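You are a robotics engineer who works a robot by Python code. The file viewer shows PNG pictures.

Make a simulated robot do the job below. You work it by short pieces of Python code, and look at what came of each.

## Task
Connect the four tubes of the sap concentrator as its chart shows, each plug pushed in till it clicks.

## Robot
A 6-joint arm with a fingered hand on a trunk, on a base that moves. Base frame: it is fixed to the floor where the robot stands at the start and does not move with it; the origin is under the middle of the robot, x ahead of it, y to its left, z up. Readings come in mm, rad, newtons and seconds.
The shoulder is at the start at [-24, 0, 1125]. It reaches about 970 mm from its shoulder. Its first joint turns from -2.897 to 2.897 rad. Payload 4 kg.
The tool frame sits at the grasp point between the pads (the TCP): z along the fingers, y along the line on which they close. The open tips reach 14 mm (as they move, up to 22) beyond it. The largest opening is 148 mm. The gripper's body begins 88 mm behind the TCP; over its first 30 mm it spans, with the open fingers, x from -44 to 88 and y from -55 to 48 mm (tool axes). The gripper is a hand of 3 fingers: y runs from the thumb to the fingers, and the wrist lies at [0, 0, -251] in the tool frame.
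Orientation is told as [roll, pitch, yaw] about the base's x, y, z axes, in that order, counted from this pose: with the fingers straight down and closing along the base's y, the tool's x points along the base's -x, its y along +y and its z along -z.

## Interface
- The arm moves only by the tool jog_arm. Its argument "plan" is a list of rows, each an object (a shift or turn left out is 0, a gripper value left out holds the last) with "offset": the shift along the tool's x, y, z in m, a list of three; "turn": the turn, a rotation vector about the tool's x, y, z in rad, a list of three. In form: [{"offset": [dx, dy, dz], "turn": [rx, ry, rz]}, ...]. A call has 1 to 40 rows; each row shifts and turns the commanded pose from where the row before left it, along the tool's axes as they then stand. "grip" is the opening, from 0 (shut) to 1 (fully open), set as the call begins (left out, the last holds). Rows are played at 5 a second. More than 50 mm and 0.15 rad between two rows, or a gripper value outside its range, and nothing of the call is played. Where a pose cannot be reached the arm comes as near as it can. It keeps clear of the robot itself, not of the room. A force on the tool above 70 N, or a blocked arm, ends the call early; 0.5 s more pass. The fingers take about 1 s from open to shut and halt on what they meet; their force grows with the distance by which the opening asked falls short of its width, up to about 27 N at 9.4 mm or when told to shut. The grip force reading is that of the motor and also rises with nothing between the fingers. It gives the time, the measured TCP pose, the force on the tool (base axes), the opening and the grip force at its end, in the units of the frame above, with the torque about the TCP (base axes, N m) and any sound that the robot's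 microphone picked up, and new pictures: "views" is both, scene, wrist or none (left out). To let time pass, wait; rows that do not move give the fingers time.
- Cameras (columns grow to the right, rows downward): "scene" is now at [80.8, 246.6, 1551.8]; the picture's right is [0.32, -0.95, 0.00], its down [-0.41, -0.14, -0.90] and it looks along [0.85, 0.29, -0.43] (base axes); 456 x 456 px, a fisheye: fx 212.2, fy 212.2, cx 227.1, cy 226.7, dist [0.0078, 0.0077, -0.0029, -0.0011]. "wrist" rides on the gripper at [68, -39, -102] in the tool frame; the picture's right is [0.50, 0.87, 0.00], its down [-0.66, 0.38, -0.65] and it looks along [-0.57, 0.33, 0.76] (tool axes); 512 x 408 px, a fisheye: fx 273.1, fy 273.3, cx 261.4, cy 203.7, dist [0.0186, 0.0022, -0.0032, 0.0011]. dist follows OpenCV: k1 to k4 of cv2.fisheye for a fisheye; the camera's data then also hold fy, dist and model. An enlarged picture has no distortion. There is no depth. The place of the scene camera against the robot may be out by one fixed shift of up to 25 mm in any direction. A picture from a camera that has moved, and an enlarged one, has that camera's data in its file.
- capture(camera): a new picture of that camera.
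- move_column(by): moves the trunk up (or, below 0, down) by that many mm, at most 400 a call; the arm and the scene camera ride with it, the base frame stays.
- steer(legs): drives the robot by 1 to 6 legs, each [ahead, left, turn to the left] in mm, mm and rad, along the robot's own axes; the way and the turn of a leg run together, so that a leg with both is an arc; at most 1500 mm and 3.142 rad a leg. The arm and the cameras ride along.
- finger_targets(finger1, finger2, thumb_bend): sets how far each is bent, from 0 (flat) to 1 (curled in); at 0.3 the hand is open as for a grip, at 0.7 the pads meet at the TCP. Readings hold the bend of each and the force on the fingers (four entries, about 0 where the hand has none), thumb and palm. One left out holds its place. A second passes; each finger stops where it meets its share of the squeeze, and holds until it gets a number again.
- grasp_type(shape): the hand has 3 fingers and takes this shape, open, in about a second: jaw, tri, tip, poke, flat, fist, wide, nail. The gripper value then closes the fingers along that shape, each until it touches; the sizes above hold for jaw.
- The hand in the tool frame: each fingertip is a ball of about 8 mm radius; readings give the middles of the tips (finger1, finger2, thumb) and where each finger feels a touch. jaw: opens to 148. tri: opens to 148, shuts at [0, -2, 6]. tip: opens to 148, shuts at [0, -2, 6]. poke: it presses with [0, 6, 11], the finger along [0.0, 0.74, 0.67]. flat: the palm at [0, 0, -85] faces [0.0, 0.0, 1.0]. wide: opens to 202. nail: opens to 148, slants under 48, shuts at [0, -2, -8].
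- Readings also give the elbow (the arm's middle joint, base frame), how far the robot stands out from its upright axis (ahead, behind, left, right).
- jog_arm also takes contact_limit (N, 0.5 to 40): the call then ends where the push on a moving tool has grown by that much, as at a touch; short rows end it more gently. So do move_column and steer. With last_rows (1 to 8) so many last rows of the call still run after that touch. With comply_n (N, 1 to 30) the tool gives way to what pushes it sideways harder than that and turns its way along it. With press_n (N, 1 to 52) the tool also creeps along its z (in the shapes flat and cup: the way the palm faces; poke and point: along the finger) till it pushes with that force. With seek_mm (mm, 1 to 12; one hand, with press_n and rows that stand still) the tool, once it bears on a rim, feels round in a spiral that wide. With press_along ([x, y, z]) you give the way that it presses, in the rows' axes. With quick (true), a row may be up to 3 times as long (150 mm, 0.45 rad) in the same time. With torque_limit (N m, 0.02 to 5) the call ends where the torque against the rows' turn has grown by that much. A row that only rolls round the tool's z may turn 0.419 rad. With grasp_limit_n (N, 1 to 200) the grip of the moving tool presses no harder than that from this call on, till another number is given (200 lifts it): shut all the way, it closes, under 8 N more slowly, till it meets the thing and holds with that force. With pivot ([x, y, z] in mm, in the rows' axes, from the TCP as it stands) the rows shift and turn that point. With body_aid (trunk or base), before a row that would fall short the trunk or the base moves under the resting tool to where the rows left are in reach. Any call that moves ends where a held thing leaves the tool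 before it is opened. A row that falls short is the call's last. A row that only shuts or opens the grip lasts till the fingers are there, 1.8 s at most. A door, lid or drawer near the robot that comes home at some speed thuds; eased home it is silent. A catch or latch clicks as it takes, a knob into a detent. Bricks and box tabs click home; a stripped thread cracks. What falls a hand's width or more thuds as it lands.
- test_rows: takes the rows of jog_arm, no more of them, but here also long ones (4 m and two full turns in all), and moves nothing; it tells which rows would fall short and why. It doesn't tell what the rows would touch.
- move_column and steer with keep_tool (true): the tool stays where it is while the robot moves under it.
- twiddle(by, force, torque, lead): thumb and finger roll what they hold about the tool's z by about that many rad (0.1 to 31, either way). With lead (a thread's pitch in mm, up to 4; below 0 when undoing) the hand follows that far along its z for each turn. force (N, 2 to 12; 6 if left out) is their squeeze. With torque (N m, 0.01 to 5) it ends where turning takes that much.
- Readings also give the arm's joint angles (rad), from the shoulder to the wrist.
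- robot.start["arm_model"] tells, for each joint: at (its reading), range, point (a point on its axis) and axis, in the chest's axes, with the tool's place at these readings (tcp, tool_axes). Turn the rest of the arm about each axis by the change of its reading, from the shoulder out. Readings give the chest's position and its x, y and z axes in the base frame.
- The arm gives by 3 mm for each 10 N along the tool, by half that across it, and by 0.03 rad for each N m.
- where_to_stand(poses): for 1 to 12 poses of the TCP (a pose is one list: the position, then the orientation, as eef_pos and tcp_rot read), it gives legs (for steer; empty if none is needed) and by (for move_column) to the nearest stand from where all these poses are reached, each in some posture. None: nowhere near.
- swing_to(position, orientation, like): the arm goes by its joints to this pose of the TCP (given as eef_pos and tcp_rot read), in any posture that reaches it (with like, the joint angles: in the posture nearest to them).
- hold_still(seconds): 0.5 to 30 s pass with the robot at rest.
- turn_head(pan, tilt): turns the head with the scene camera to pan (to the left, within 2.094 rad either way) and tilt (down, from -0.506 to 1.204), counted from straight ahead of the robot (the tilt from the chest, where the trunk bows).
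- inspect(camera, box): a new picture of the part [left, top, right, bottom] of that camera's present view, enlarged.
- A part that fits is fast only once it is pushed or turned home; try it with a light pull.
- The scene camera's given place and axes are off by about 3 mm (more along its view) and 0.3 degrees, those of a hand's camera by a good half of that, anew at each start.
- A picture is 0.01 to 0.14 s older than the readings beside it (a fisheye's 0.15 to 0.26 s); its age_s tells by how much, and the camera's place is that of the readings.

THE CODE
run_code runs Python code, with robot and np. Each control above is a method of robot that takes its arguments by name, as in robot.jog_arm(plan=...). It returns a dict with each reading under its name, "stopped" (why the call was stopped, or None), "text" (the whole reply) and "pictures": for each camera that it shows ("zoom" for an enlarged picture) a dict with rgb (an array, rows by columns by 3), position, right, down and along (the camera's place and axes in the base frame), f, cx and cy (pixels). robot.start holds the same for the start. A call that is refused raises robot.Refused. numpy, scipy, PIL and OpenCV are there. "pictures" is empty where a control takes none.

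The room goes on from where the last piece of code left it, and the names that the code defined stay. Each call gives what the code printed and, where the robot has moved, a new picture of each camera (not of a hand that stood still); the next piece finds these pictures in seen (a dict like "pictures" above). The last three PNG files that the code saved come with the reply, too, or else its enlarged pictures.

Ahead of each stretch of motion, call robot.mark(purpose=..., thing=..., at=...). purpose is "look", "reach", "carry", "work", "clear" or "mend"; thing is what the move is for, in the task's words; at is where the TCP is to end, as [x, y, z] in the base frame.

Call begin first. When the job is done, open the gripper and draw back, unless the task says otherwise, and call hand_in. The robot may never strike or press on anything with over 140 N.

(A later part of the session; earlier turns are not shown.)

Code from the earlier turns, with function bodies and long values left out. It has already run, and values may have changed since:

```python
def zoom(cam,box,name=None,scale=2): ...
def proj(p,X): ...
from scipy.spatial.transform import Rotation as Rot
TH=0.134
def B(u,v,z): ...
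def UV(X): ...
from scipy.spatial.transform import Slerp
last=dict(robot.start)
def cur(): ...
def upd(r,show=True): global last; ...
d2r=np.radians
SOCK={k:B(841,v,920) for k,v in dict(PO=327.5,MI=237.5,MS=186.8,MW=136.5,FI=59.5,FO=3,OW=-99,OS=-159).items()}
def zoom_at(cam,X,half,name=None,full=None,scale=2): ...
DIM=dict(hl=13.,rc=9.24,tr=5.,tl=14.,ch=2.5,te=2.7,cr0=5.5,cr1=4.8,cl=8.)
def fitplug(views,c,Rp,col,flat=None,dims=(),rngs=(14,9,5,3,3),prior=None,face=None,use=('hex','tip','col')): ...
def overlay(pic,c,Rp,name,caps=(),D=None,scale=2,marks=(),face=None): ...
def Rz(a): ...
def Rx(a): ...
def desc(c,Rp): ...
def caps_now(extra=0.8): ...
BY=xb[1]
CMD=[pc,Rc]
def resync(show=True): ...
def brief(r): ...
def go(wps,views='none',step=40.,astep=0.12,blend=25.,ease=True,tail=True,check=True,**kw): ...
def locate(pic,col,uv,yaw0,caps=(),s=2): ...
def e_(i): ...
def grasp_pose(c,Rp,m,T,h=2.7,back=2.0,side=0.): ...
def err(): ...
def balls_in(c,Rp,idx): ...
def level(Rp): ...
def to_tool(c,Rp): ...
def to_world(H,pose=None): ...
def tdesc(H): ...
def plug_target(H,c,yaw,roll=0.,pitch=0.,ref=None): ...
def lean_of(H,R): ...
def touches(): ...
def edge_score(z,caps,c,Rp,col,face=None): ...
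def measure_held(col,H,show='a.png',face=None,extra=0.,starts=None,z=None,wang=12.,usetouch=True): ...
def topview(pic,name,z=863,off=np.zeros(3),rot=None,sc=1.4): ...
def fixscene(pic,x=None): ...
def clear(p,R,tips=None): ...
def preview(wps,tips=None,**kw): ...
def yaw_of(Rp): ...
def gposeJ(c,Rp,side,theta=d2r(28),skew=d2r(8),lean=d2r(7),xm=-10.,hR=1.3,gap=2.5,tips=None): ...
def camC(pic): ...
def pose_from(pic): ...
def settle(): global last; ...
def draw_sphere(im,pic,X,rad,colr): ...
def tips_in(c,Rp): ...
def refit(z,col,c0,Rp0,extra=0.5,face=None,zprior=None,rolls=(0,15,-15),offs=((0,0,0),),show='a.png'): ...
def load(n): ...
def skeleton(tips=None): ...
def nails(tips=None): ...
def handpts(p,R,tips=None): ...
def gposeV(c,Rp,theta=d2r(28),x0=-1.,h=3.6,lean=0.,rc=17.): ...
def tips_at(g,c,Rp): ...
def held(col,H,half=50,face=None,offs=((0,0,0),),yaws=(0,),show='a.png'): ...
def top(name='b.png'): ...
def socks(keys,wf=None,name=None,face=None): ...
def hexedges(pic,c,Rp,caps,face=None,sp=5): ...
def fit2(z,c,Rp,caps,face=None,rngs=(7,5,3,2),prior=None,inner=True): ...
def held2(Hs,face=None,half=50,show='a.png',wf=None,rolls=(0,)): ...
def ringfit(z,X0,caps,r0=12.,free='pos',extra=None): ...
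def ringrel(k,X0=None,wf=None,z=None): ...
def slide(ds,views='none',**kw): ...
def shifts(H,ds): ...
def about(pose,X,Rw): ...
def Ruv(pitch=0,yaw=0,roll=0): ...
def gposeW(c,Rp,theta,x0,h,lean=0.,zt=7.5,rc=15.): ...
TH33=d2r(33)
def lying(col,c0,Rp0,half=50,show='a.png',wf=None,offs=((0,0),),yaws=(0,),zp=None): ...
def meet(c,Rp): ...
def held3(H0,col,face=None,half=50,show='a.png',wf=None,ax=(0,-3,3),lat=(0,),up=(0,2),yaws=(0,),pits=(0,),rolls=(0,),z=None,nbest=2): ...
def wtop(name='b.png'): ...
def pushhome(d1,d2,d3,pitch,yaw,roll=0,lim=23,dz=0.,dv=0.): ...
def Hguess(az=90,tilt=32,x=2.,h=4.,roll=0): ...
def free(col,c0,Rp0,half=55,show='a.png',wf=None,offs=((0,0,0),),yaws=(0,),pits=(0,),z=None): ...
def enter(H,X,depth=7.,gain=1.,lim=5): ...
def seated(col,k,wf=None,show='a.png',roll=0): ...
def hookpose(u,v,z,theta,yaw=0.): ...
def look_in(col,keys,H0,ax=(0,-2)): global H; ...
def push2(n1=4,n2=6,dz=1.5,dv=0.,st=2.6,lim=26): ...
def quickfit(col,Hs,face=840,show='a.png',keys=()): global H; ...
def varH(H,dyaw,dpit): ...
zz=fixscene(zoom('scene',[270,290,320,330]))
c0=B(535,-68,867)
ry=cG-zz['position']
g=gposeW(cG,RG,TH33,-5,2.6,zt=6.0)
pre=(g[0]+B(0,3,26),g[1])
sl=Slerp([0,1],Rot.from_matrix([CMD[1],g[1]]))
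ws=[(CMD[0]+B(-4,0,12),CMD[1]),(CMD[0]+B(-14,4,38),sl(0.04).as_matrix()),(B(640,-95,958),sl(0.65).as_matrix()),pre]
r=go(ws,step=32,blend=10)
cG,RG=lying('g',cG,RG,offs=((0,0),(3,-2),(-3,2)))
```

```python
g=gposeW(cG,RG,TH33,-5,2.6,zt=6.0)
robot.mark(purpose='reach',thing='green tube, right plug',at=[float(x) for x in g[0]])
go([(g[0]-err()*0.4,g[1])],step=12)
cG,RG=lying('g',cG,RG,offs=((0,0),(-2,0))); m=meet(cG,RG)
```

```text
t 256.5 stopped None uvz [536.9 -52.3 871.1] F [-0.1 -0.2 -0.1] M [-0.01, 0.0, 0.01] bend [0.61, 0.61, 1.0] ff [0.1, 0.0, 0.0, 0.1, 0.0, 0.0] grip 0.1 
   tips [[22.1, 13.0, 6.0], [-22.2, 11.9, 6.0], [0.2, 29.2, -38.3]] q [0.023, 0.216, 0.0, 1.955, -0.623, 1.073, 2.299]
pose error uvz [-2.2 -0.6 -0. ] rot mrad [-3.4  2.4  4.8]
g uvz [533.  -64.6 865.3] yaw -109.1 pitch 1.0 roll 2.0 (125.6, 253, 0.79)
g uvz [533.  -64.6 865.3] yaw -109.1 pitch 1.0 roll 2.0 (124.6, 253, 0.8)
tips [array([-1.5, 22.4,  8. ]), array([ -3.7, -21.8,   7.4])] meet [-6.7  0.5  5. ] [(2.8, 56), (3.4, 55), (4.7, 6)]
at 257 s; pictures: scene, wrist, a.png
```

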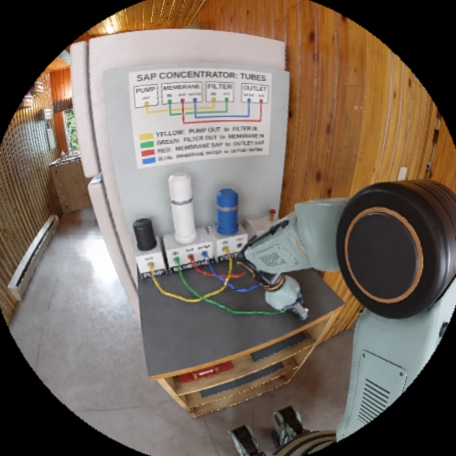

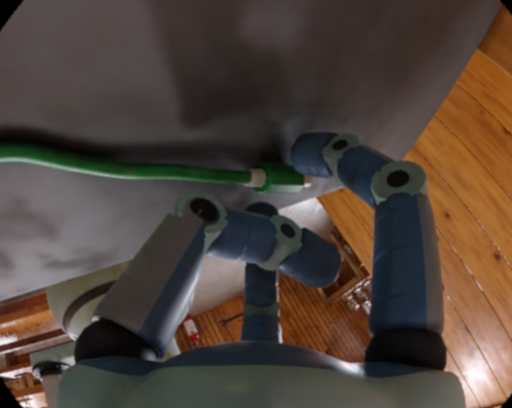

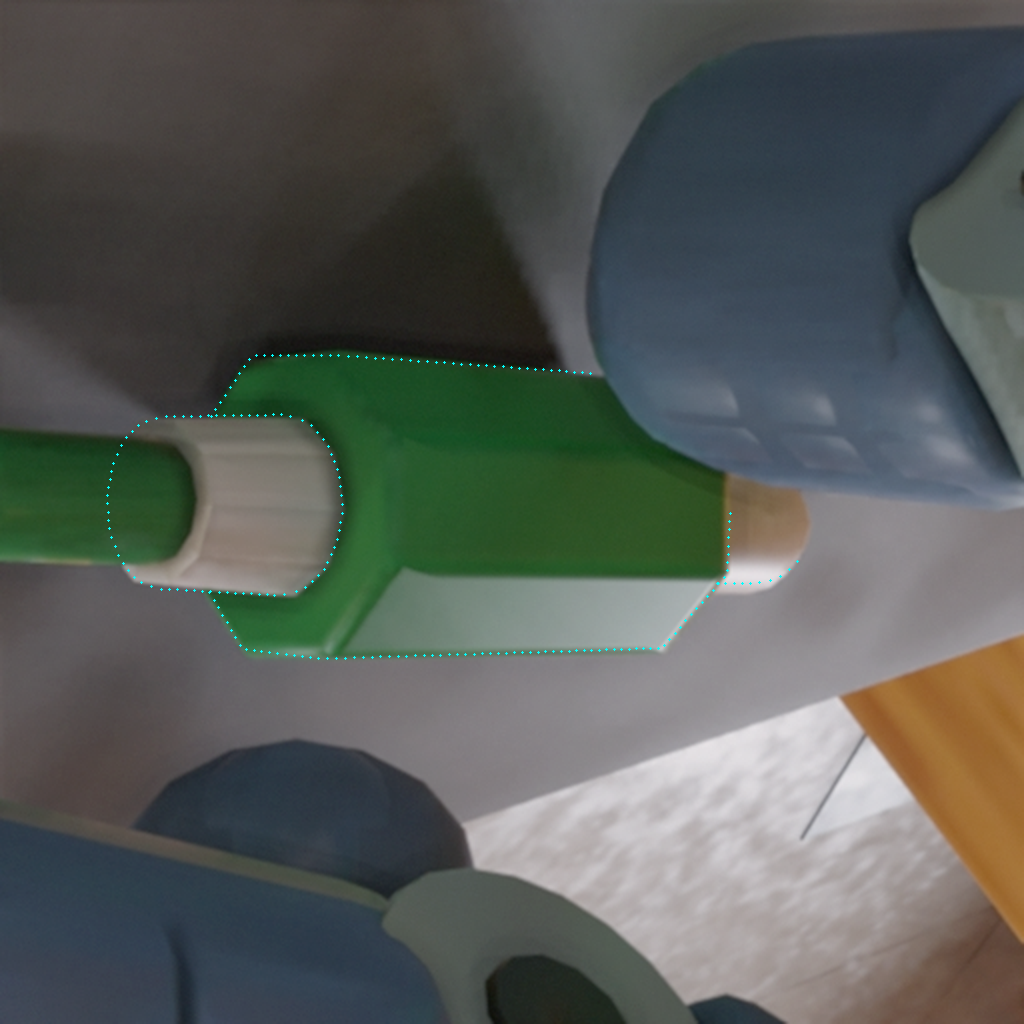

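```python
slide([(0.1,-1.0,-1.3),(0.1,-0.8,-1.1)],contact_limit=4)
cG,RG=lying('g',cG,RG,offs=((0,0),(-2,0))); m=meet(cG,RG)
```

```text
t 257.2 stopped None uvz [537.3 -53.7 868.6] F [-0.3 -0.5 -0.6] M [-0.01, 0.02, 0.01] bend [0.61, 0.61, 1.0] ff [0.0, 0.0, 0.0, 0.1, 0.0, 0.0] grip 0.0 
   tips [[22.1, 13.0, 6.0], [-22.2, 11.9, 6.0], [0.2, 29.2, -38.3]] q [0.03, 0.223, 0.0, 1.95, -0.62, 1.072, 2.3]
pose error uvz [-2.  -0.2 -0.1] rot mrad [-4.6  5.  -2.2]
g uvz [533.  -68.  866.1] yaw -109.1 pitch 1.0 roll 2.2 (135.1, 261, 0.65)
g uvz [533.  -67.9 866.1] yaw -109.1 pitch 1.0 roll 2.2 (134.2, 259, 0.69)
tips [array([-0.1, 22.4,  5.1]), array([ -2.7, -21.8,   4.7])] meet [-5.5  0.5  2.2] [(0.8, 56), (1.3, 55), (2.7, 6)]
at 257 s; pictures: scene, wrist, a.png
```

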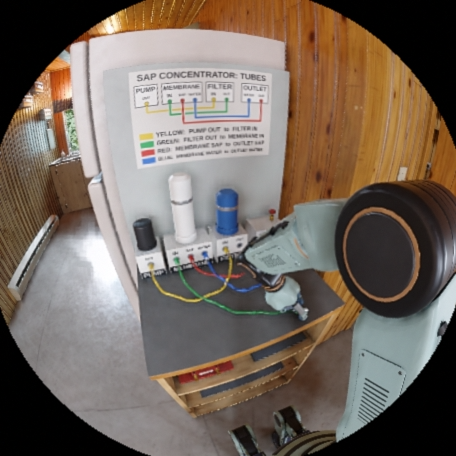

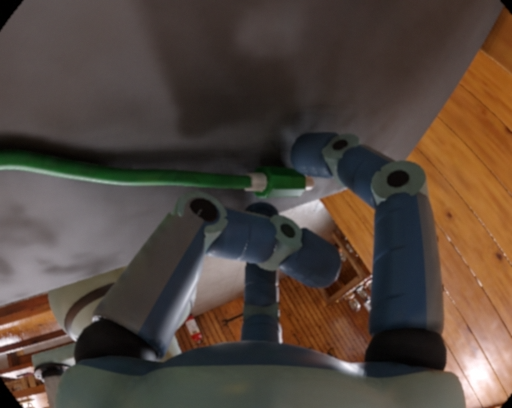

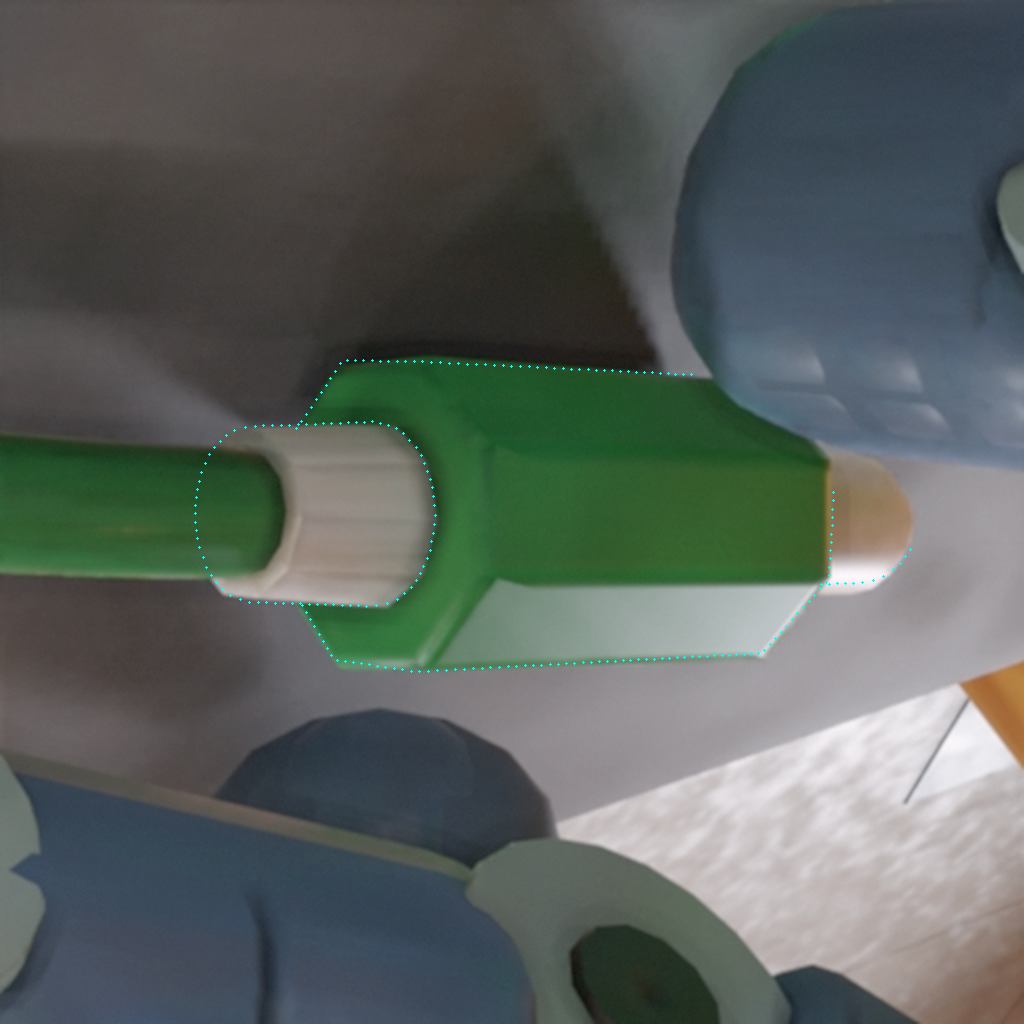

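```python
r=upd(robot.finger_targets(finger1=0.778,finger2=0.778),False); brief(r)
H,z=held3(Hguess(90,33,4,3.5,0),'g',ax=(0,-2.5,2.5),up=(0,))
```

```text
t 258.3 stopped None uvz [537.7 -54.5 871.1] F [-1.3 -3.5  5.8] M [-0.04, 0.06, 0.06] bend [0.69, 0.68, 1.0] ff [12.3, 14.0, 0.1, 0.0, 0.0, 0.0] grip 13.4 
   tips [[12.1, 2.9, 1.5], [-12.8, 3.8, 2.8], [-0.5, 28.1, -37.9]] q [0.03, 0.222, 0.0, 1.948, -0.621, 1.077, 2.299]
   >> ['mean force: [-0.47, -1.41, 3.5]', 'touch: [[8.1, 1.7, 4.0], [-9.8, 2.0, 5.6], -]']
uvz [534.7 -59.6 866.3] yaw -109.8 pitch 0.7 roll 4.7 tip [525.5 -85.  866.6] (144.6, 188, 0.34) in tool c [-1.5  3.8  6.9] az 88.2 tilt 32.7
uvz [534.7 -59.6 866.3] yaw -109.8 pitch 0.7 roll 4.8 tip [525.6 -85.  866.6] (138.6, 187, 0.3) in tool c [-1.5  3.8  6.9] az 88.2 tilt 32.7
tips [array([-3.4, 13.7,  4. ]), array([ -2.6, -11.2,   3.4])] touch [array([-3.1,  9.7,  1.2]), array([-2.5, -8.2,  0.1])]
at 258 s; pictures: scene, wrist, a.png
```

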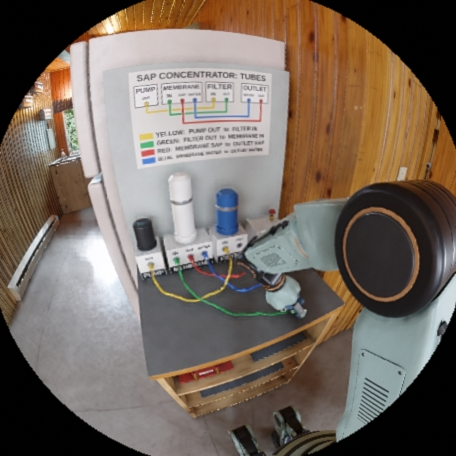

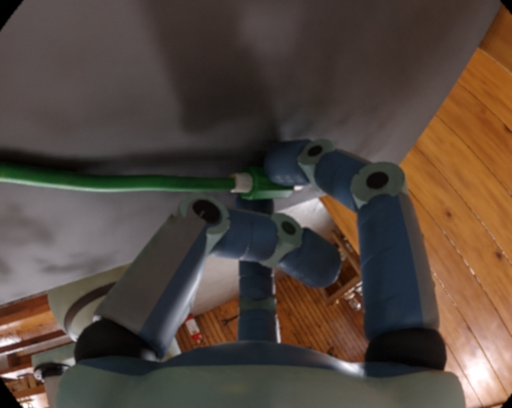

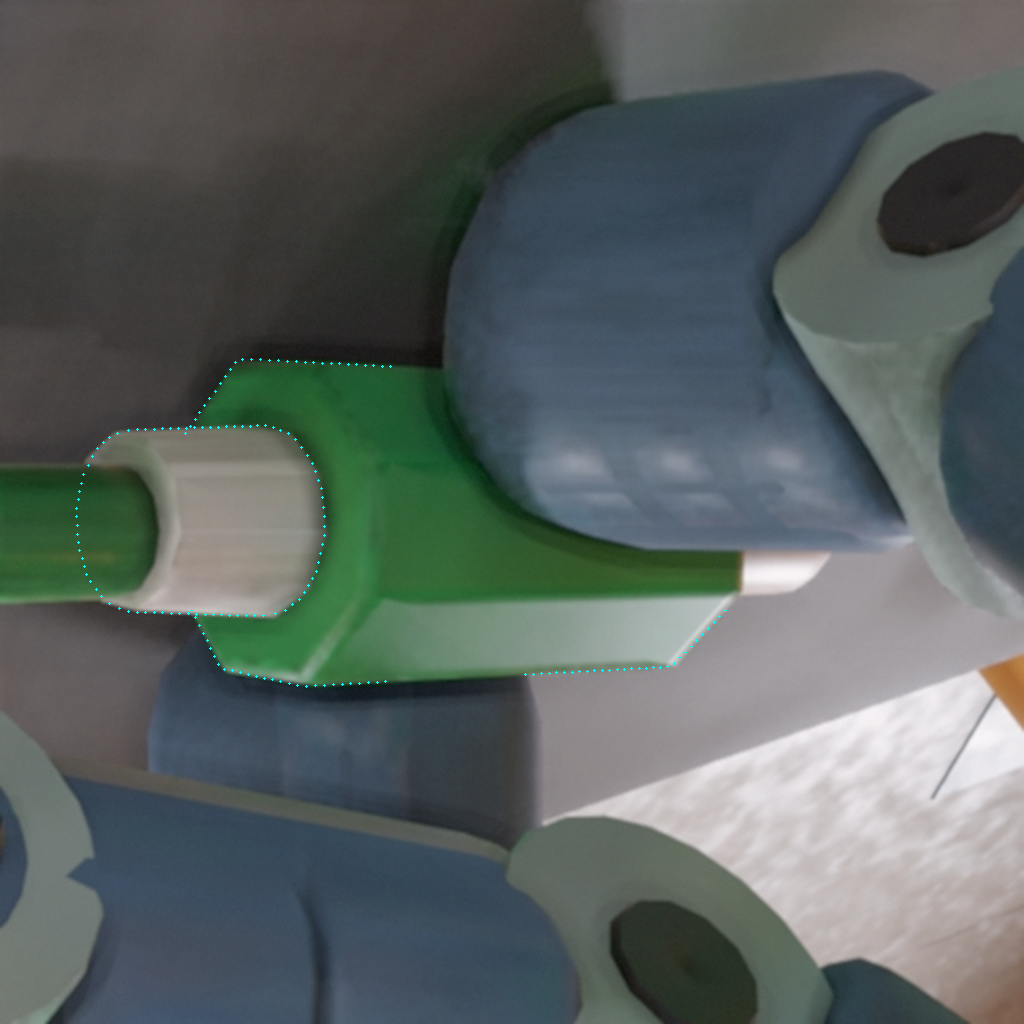

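```python
tv=top()
cN,RN=to_world(H); y0=np.degrees(yaw_of(RN)) if False else -109.8
print(UV(cN), np.degrees(yaw_of(RN)), np.degrees(TH), np.degrees(BY))
def PT(u,v,z,yaw,roll=0.,pitch=0.): return plug_target(H,B(u,v,z),d2r(yaw),roll=d2r(roll),pitch=d2r(pitch))
w0=PT(534.7,-59.6,866.3,-109.8,0,0.7)
print(UV(w0[0]),UV(cur()[0]),np.degrees(Rot.from_matrix(w0[1].T@cur()[1]).as_rotvec()))
ws=[(CMD[0]+B(0,0,18),CMD[1]),PT(552,-62,905,-92),PT(600,-55,932,-62),PT(665,-32,942,-32),PT(730,-8,940,-8),PT(775,3,925,2,0,-1.5),PT(801.5,3,919.5,2,0,-1.5)]
preview(ws,step=26,astep=0.125,blend=10)
```

```text
[534.69 -59.62 866.27] -109.80003473008938 7.677634454753032 0.2850425616134937
[538.57 -53.6  869.97] [538.62 -53.64 869.9 ] [-0.03 -0.86 -0.55]
20 rows; table (10.9, 56) box (32.2, 7) wall [175.0, 176.8, 179.1] (175.0, 1) | end ([(52.4, 56), (53.5, 55), (54.8, 6)], [(32.2, 7), (32.4, 6), (32.7, 8)], [(194.8, 52)])
every row is in reach
at 258 s; pictures: scene, wrist, b.png
```

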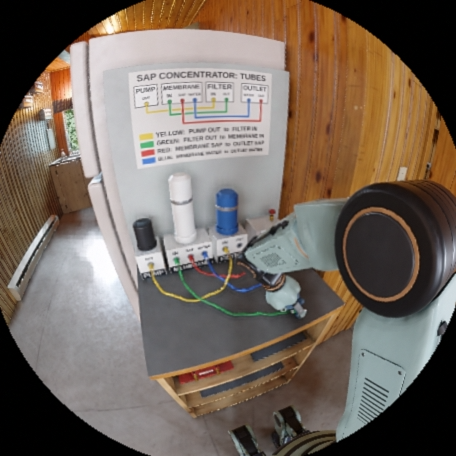

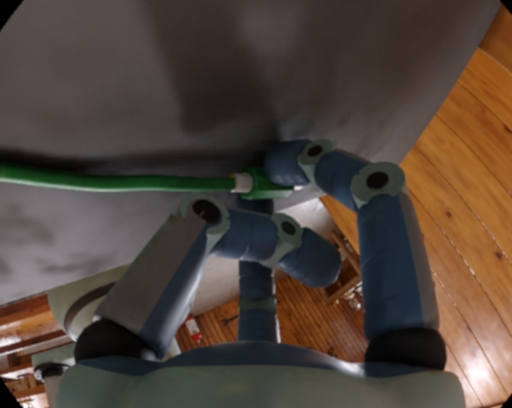

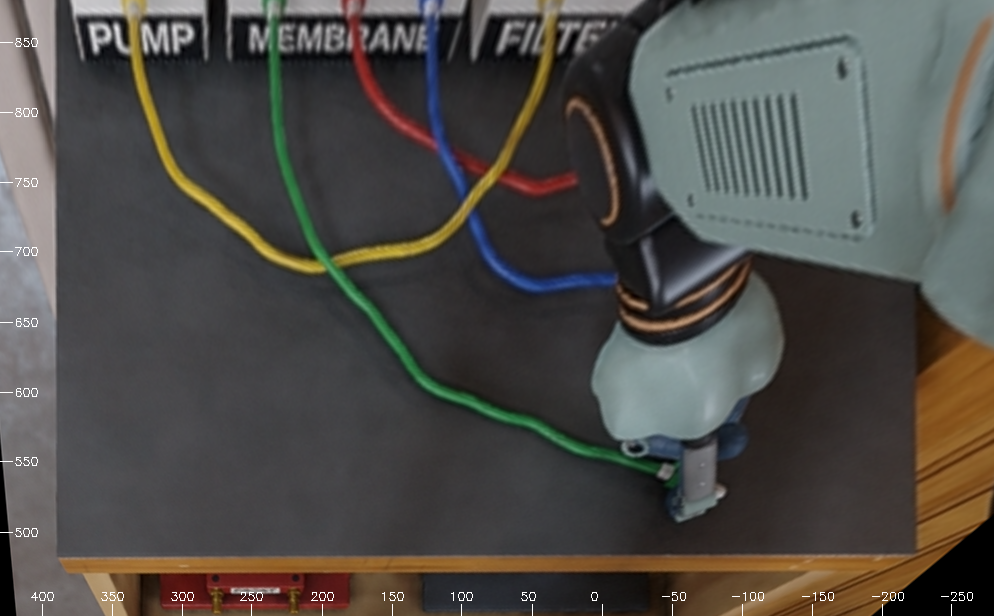

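```python
robot.mark(purpose='carry',thing='green tube, right plug to FILTER OUT',at=[float(x) for x in ws[-1][0]])
r=go(ws,step=26,astep=0.125,blend=10)
XR=look_in('g',('FO','FI'),H)
```

```text
t 263.0 stopped None uvz [793.7   4.8 924. ] F [ 0.4 -0.1 -0.2] M [0.03, 0.03, -0.05] bend [0.7, 0.69, 1.0] ff [10.0, 10.0, 0.0, 0.1, 0.0, 0.1] grip 10.0 
   tips [[11.1, 1.8, 2.4], [-14.0, 0.4, 2.3], [-0.4, 28.9, -39.3]] q [0.175, 0.326, 0.0, 1.576, 0.283, 0.513, -0.375]
   >> ['touch: [[7.6, 0.1, 2.1], [-7.9, 1.9, 3.3], -]']
pose error uvz [-1.   0.4  0.6] rot mrad [-0.1 -1.5 -2.6]
uvz [799.6   3.9 918.1] yaw 0.8 pitch -1.0 roll 8.1 tip [826.6   4.3 917.6] (138.7, 200, 0.53) in tool c [-2.1  1.2  7. ] az 89.7 tilt 32.2
uvz [799.9   4.3 918.7] yaw -4.5 pitch -6.2 roll 4.2 tip [826.7   2.2 915.8] (106.8, 177, 0.53) in tool c [-1.7  1.7  6.7] az 96.3 tilt 37.2
tips [array([-1.8, 13.2,  4.5]), array([ -3.2, -11.9,   3.4])] touch [array([-3.4,  9.7,  3.8]), array([-1.4, -5.8,  3.5])]
FO [840.5   2.9 920.1] (37, 0.16)
FI [840.2  58.5 920.1] (92, 0.22)
at 263 s; pictures: scene, wrist, a.png
```

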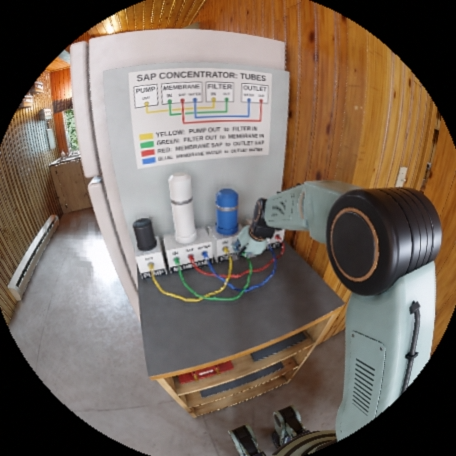

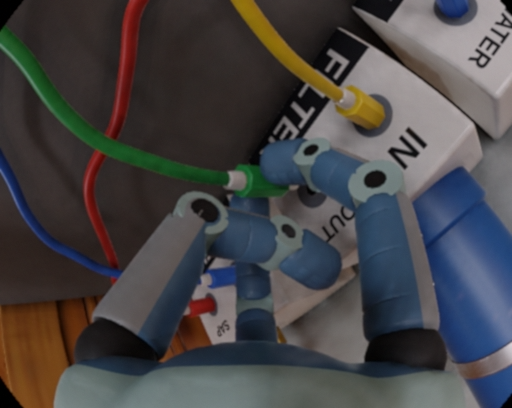

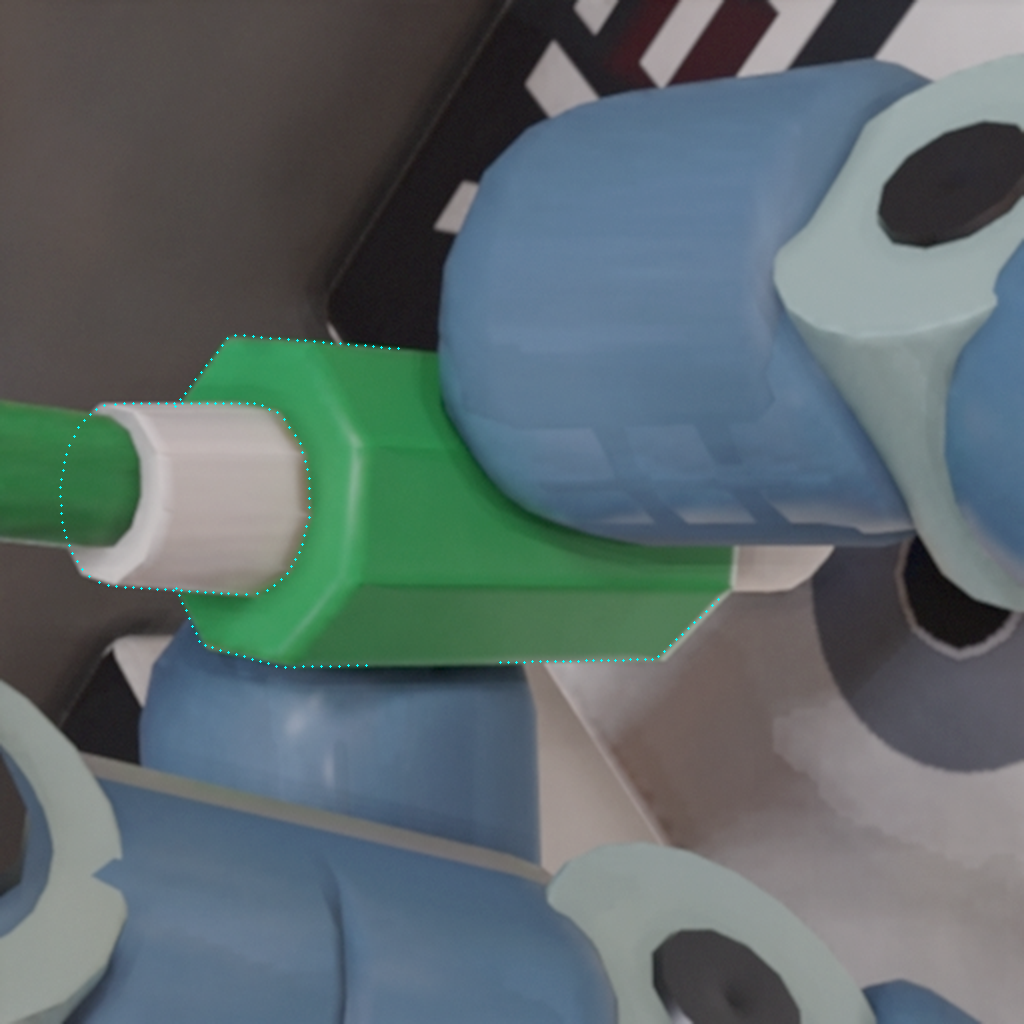

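```python
X=XR['FO']; print(UV(X))
robot.mark(purpose='work',thing='green plug into FILTER OUT',at=[float(x) for x in CMD[0]+B(41,-1.4,2.5)])
r=enter(H,X,depth=7.5,gain=0.8)
XR2=look_in('g',('FO','FI'),H)
```

```text
[840.51   2.93 920.06]
turn [-0.5  1. ] shift [13.9 -1.3  2.4]
t 264.8 stopped None uvz [814.1   3.8 926.1] F [-1.7 -0.8 -1.1] M [0.0, 0.03, -0.02] bend [0.7, 0.7, 1.0] ff [9.7, 10.1, 0.0, 0.0, 0.0, 0.0] grip 10.0 
   tips [[11.4, 1.3, 2.1], [-13.6, -0.4, 1.8], [-0.4, 28.9, -39.3]] q [0.168, 0.37, 0.0, 1.496, 0.251, 0.534, -0.335]
   >> ['touch: [[6.8, 0.7, 1.8], [-9.5, -0.6, 3.1], -]']
pose error uvz [-1.9  0.5  0.7] rot mrad [-4.   1.1  1. ]
uvz [818.3   2.5 922. ] yaw -1.2 pitch -2.5 roll 7.6 tip [845.3   2.  920.8] (155.5, 199, 0.43) in tool c [-2.   0.1  6.4] az 91.6 tilt 34.5
uvz [818.3   2.5 922. ] yaw -1.2 pitch -2.5 roll 7.6 tip [845.3   2.  920.8] (155.5, 199, 0.44) in tool c [-2.   0.1  6.4] az 91.6 tilt 34.5
tips [array([-1.6, 13.3,  4.5]), array([ -2.6, -11.7,   3.5])] touch [array([-2.2,  8.7,  4.4]), array([-2.2, -7.6,  2.4])]
FO [840.1   2.7 921.5] (35, 0.14)
FI [840.2  58.  921.2] (86, 0.23)
at 265 s; pictures: scene, wrist, a.png
```

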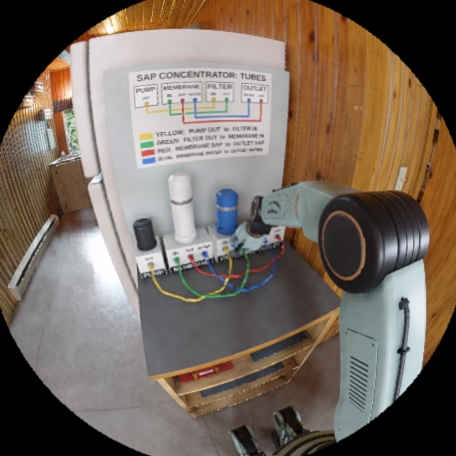

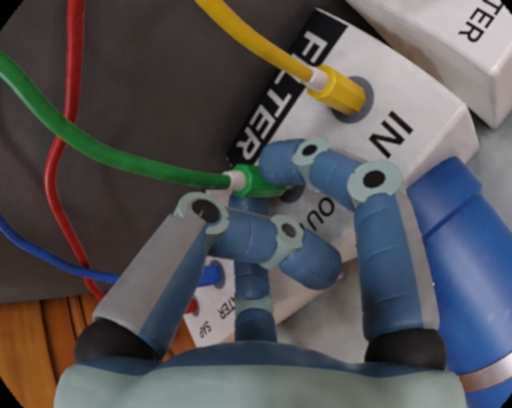

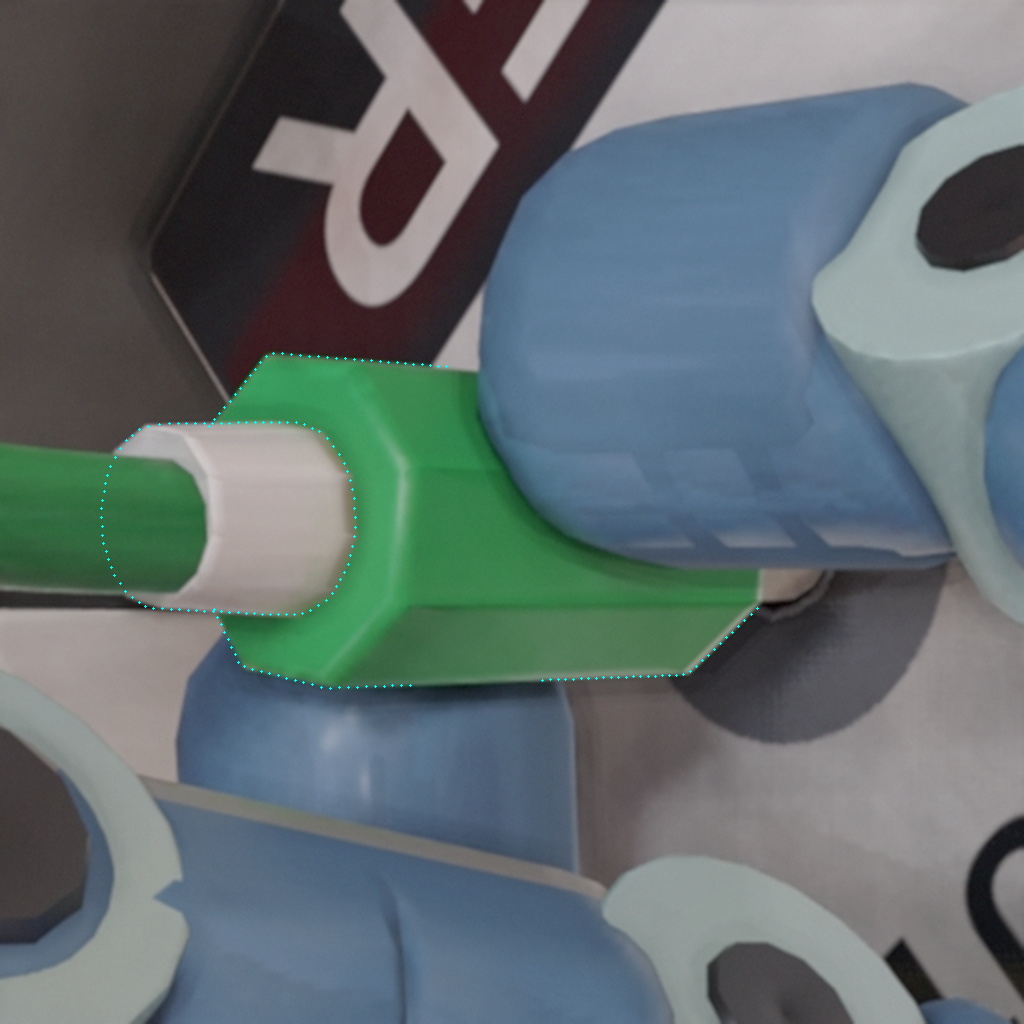

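```python
r=upd(robot.finger_targets(finger1=0.80,finger2=0.80),False); brief(r)
r=push2()
print('snap' in r['text'])
print(r['text'][:900])
XR2=look_in('g',('FO','FI'),H,ax=(0,-2,-4))
```

```text
t 265.6 stopped None uvz [815.2   3.1 927. ] F [-0.4 -0.6  0. ] M [-0.02, -0.01, -0.02] bend [0.7, 0.7, 1.0] ff [12.9, 13.3, 0.0, 0.0, 0.1, 0.0] grip 13.2 
   tips [[11.4, 1.3, 2.1], [-13.2, -0.1, 2.0], [0.0, 28.3, -40.4]] q [0.168, 0.37, 0.0, 1.496, 0.251, 0.532, -0.335]
   >> ['mean force: [-1.18, -0.6, -0.82]', 'touch: [[7.0, 0.3, 2.2], [-7.8, -1.4, 3.2], -]']
t 268.1 stopped None uvz [833.6   4.6 928.2] F [-17.1  -1.   -0.1] M [0.01, -0.02, 0.18] bend [0.73, 0.72, 1.0] ff [19.0, 16.7, 0.1, 0.0, 0.1, 0.1] grip 18.5 
   tips [[10.9, -6.4, -0.6], [-13.7, -7.9, -1.2], [0.3, 28.4, -38.7]] q [0.162, 0.428, 0.0, 1.395, 0.23, 0.581, -0.312]
   >> ['touch: [[6.7, -6.7, 4.0], [-8.7, -7.5, 3.9], -]']
pose error uvz [-8.4  1.3  1.3] rot mrad [-3.   3.1  5. ]
False
clock: 268.1
eef_pos: [825.5, 115.9, 928.2]
tcp_rot: [0.555, 0.013, -1.43]
wrist_force: [-16.8, -3.3, -0.1]
moment: [0.01, -0.02, 0.18]
finger_gap: 37.8
grip_force: 18.5
shape: fingers
bend: [0.73, 0.72, 1.0]
finger forces: [19.0, 16.7, 0.1, 0.0, 0.1, 0.1]
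fingertips: [[10.9, -6.4, -0.6], [-13.7, -7.9, -1.2], [0.3, 28.4, -38.7]]
touch: [[6.7, -6.7, 4.0], [-8.7, -7.5, 3.9], -]
joint angles: [0.162, 0.428, 0.0, 1.395, 0.23, 0.581, -0.312]
elbow: [370.3, 106.4, 1256.5]
joints allow a turn about the tool's z of: [3.316, -2.618]
trunk travel left (down, up): [-127.0, 190.0]
robot x, y, heading: [156.4, 107.0, 0.133]
stands out: [681.0, 318.0, 360.0, 260.0]
chest position: [87.7, 100.4, 983.3]
chest axes: [[0.9705, 0.1302, -0.203], [-0.133, 0.9911, 0.0001], [0.2012, 0.0269, 0.9792]]
head pan, tilt: [-0.351, 0.548]
uvz [813.   30.9 950.8] yaw 14.2 pitch 12.7 roll -14.9 tip [838.5  37.3 956.7] (74.5, 162, 0.64) in tool c [ 26.   -7.  -30.3] az 75.6 tilt 18.5
uvz [822.3  17.1 937.3] yaw -4.6 pitch -5.1 roll 0.8 tip [849.1  15.  934.9] (55.8, 119, 0.75) in tool c [ 12.1  -6.2 -14.1] az 96.3 tilt 36.9
tips [array([ 12.2, -18.2, -25.1]), array([  4.8, -41.7, -25.7])] touch [array([ 13.3, -22.8, -29.2]), array([  9. , -37.5, -29.7])]
FI [840.3  58.8 920.7] (85, 0.26)
at 268 s; pictures: scene, wrist, a.png
```

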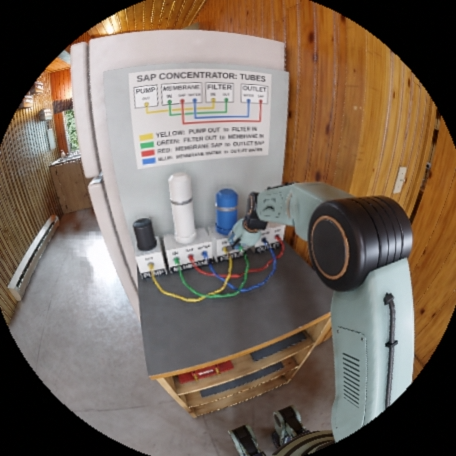

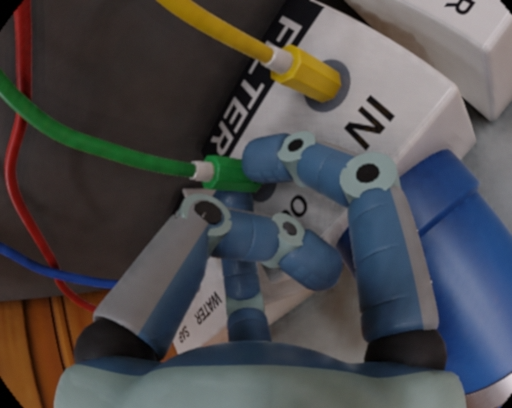

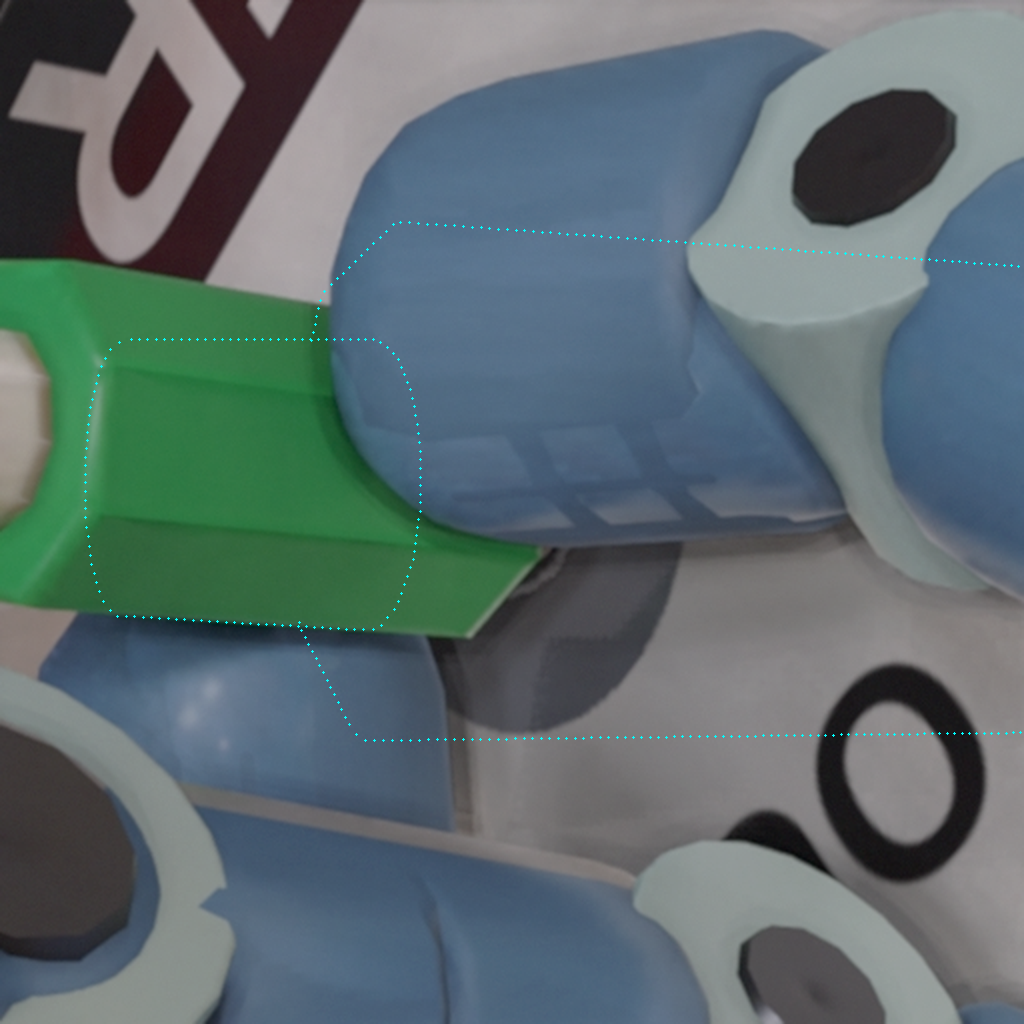

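```python
p_,R_=cur(); print(clear(p_,R_))
seated('g','FO',roll=8)
seated('y','FI',show='b.png')
print('tips uvz',[np.round(UV(p_+R_@np.array(t)),1) for t in last['fingertips']])
print('meet',np.round(UV(p_+R_@np.array([0,7.5,6.])),1), 'CMD',np.round(UV(CMD[0]),1))
```

```text
([(54.7, 56), (55.4, 55), (57.0, 6)], [(-2.1, 1), (-1.6, 2), (-1.0, 7)], [(196.3, 52)])
g uvz [825.9   4.2 920.6] yaw 0.7 pitch 4.1 roll 4.1 (144.0, 223, 0.36) | ring (array([841. ,   2.8, 920.5]), (31, 0.13), 'rel', array([-15.1,   1.4,   0.1]))
y uvz [828.5  58.8 919.7] yaw -0.2 pitch 2.4 roll -7.9 (185.5, 276, 0.41) | ring (array([840.2,  58.8, 920.9]), (81, 0.19), 'rel', array([-11.6,  -0. ,  -1.2]))
tips uvz [array([829.3,  16.2, 925.7]), array([827.9,  -8.4, 925. ]), array([838.7,   4.9, 976.3])]
meet [844.6   5.4 927.3] CMD [842.    3.3 926.9]
at 268 s; pictures: a.png, b.png
```

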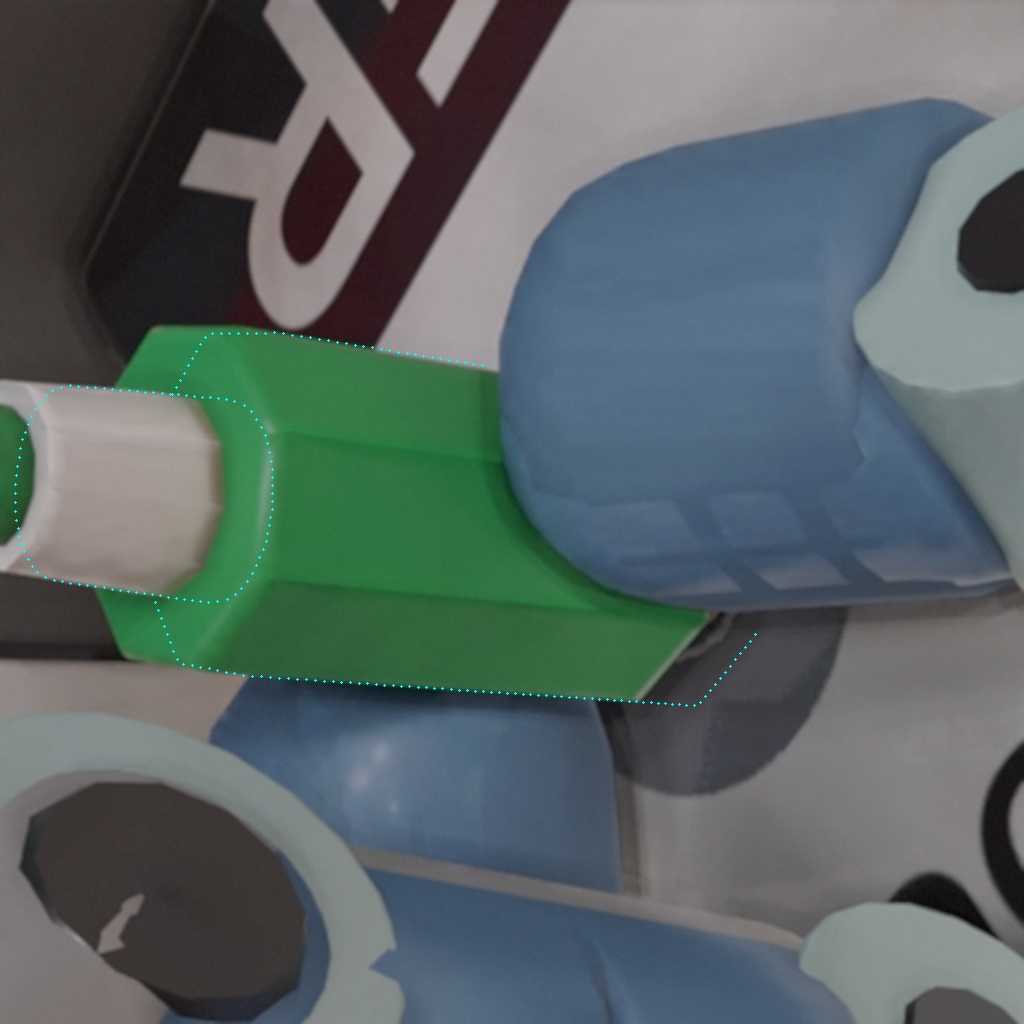

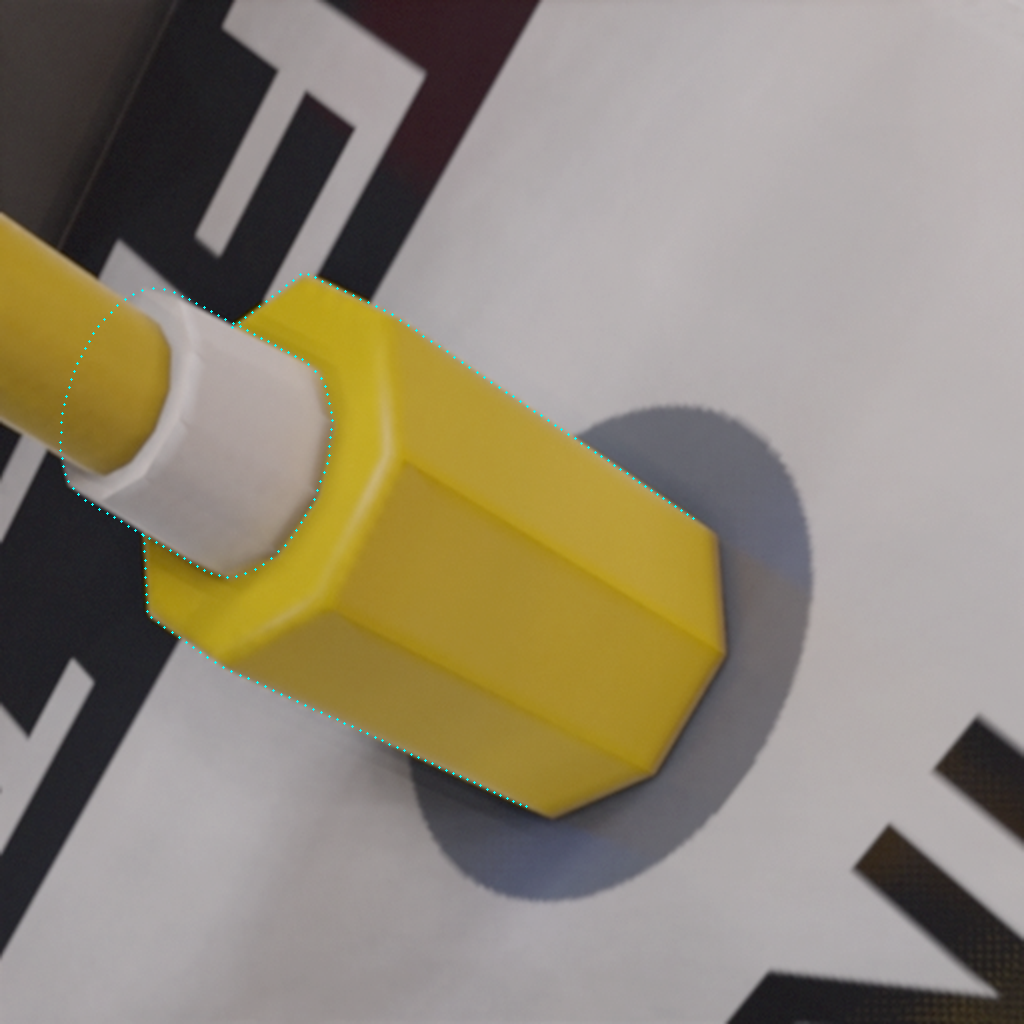

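```python
def seat2(col,k,dus=(-15,-17,-19),rolls=(0,8),show='a.png',wf=None):
    wf=wf or settle(); X_=SOCK[k]+B(0.5,0.3,0.8); z=zoom_at('wrist',X_-B(17,0,0),55,None,wf); caps=caps_now(0.5); out=[]
    for du in dus:
      for ro in rolls:
        try:
            cs=X_+B(du,0,0); Rs=Rz(TH)@Rx(d2r(ro)); pr=lambda c,R:list((c-cs)*0.15)+list(np.cross(R[:,0],Rs[:,0])*8)
            c,Rp,D,q=fitplug([(z,caps)],cs,Rs,col,rngs=(20,11,6),prior=pr,face=839,use=('hex','col')); c,Rp,q=fit2(z,c,Rp,caps,839); out.append((q[0],c,Rp,q))
        except Exception as e: pass
    out.sort(key=lambda x:-x[0])
    for sc,c,Rp,q in out[:2]: print(col,desc(c,Rp),q)
    sc,c,Rp,q=out[0]; o=ringfit(z,X_,caps_now(1.5)+[(c-20*Rp[:,0],c+7*Rp[:,0],9.2)])
    print('ring',None if o is None else (np.round(UV(o[0]),1),o[2],'rel',np.round(UV(c-o[0]),1)), 'tips',tips_in(c,Rp)[:2])
    if show:
        zz=dict(z); zz['rgb']=(255*(z['rgb']/255.)**0.7).astype(np.uint8); overlay(zz,c,Rp,show,caps=caps,face=839)
    return c,Rp
cS,RS=seat2('g','FO')
print(DIM)
```

```text
g uvz [823.7   3.3 919.5] yaw -1.5 pitch 2.2 roll 4.0 (157.7, 214, 0.33)
g uvz [823.7   3.3 919.5] yaw -1.5 pitch 2.2 roll 4.0 (157.7, 214, 0.33)
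ring (array([841. ,   2.8, 920.4]), (31, 0.16), 'rel', array([-17.3,   0.5,  -0.9])) tips [array([ 5.3, 13. ,  6.2]), array([  4.5, -11.6,   5.6])]
{'hl': 13.05, 'rc': 8.02, 'tr': 4.04, 'tl': 13.9, 'ch': 2.6, 'te': 2.55, 'cr0': 4.48, 'cr1': 4.1, 'cl': 7.8}
at 268 s; pictures: a.png
```

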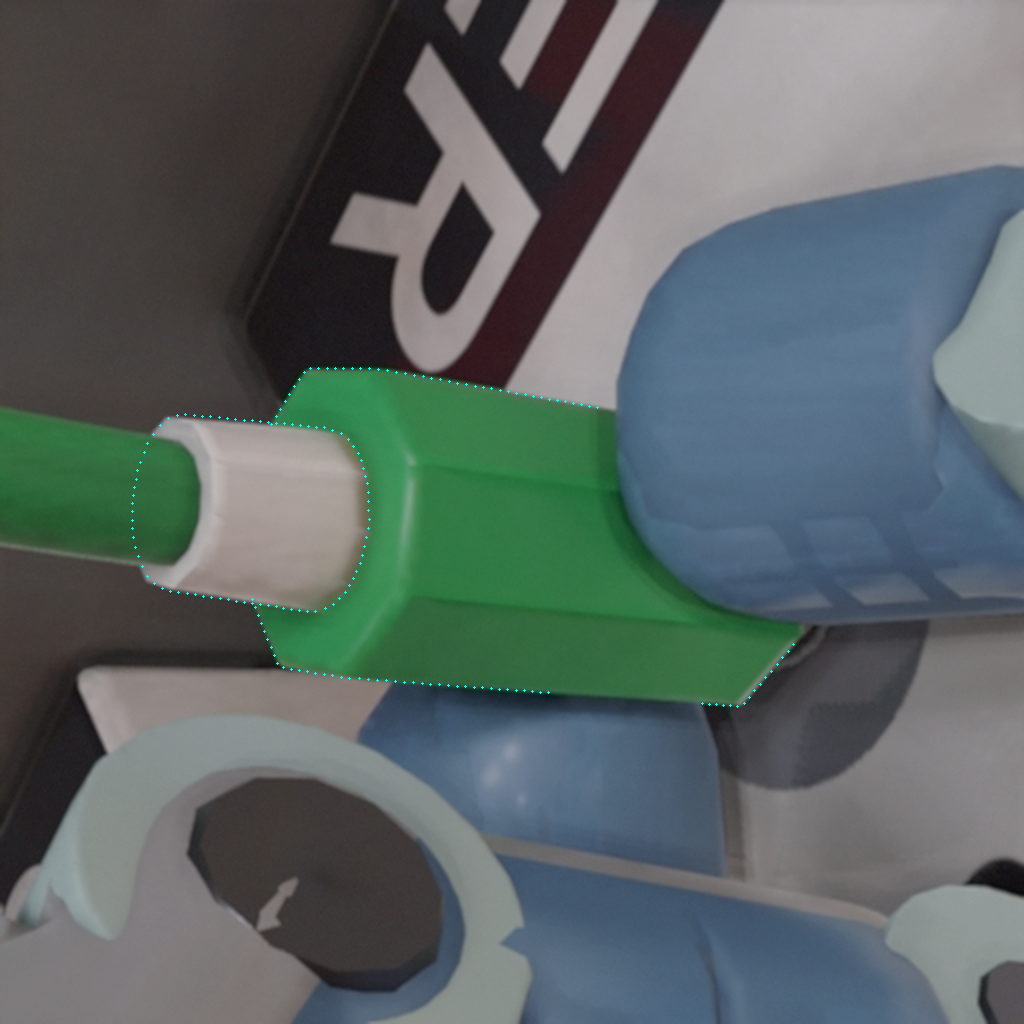

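```python
robot.mark(purpose='mend',thing='green plug at FILTER OUT: take it behind its shoulder',at=[float(x) for x in CMD[0]+B(-44,0,-6)])
r=slide([(-4,0,-0.4),(-4,0,-0.4),(-3.5,0,-0.4),(-2,0,-0.3)])
print(last['wrist_force'])
```

```text
t 269.2 stopped None uvz [828.    3.9 927. ] F [-1.6 -1.5  2.1] M [-0.02, 0.05, 0.0] bend [0.71, 0.71, 1.0] ff [13.8, 15.1, 0.1, 0.1, 0.1, 0.0] grip 14.7 
   tips [[11.2, -2.7, 0.6], [-14.7, -2.7, 0.8], [-1.0, 28.2, -40.9]] q [0.164, 0.405, 0.0, 1.438, 0.237, 0.555, -0.319]
   >> ['touch: [[5.8, -1.6, 5.9], [-8.6, -2.8, 5.2], -]']
pose error uvz [-0.4  0.6  1.6] rot mrad [-3.   0.1  2. ]
[-1.4, -1.7, 2.1]
at 269 s; pictures: scene, wrist
```

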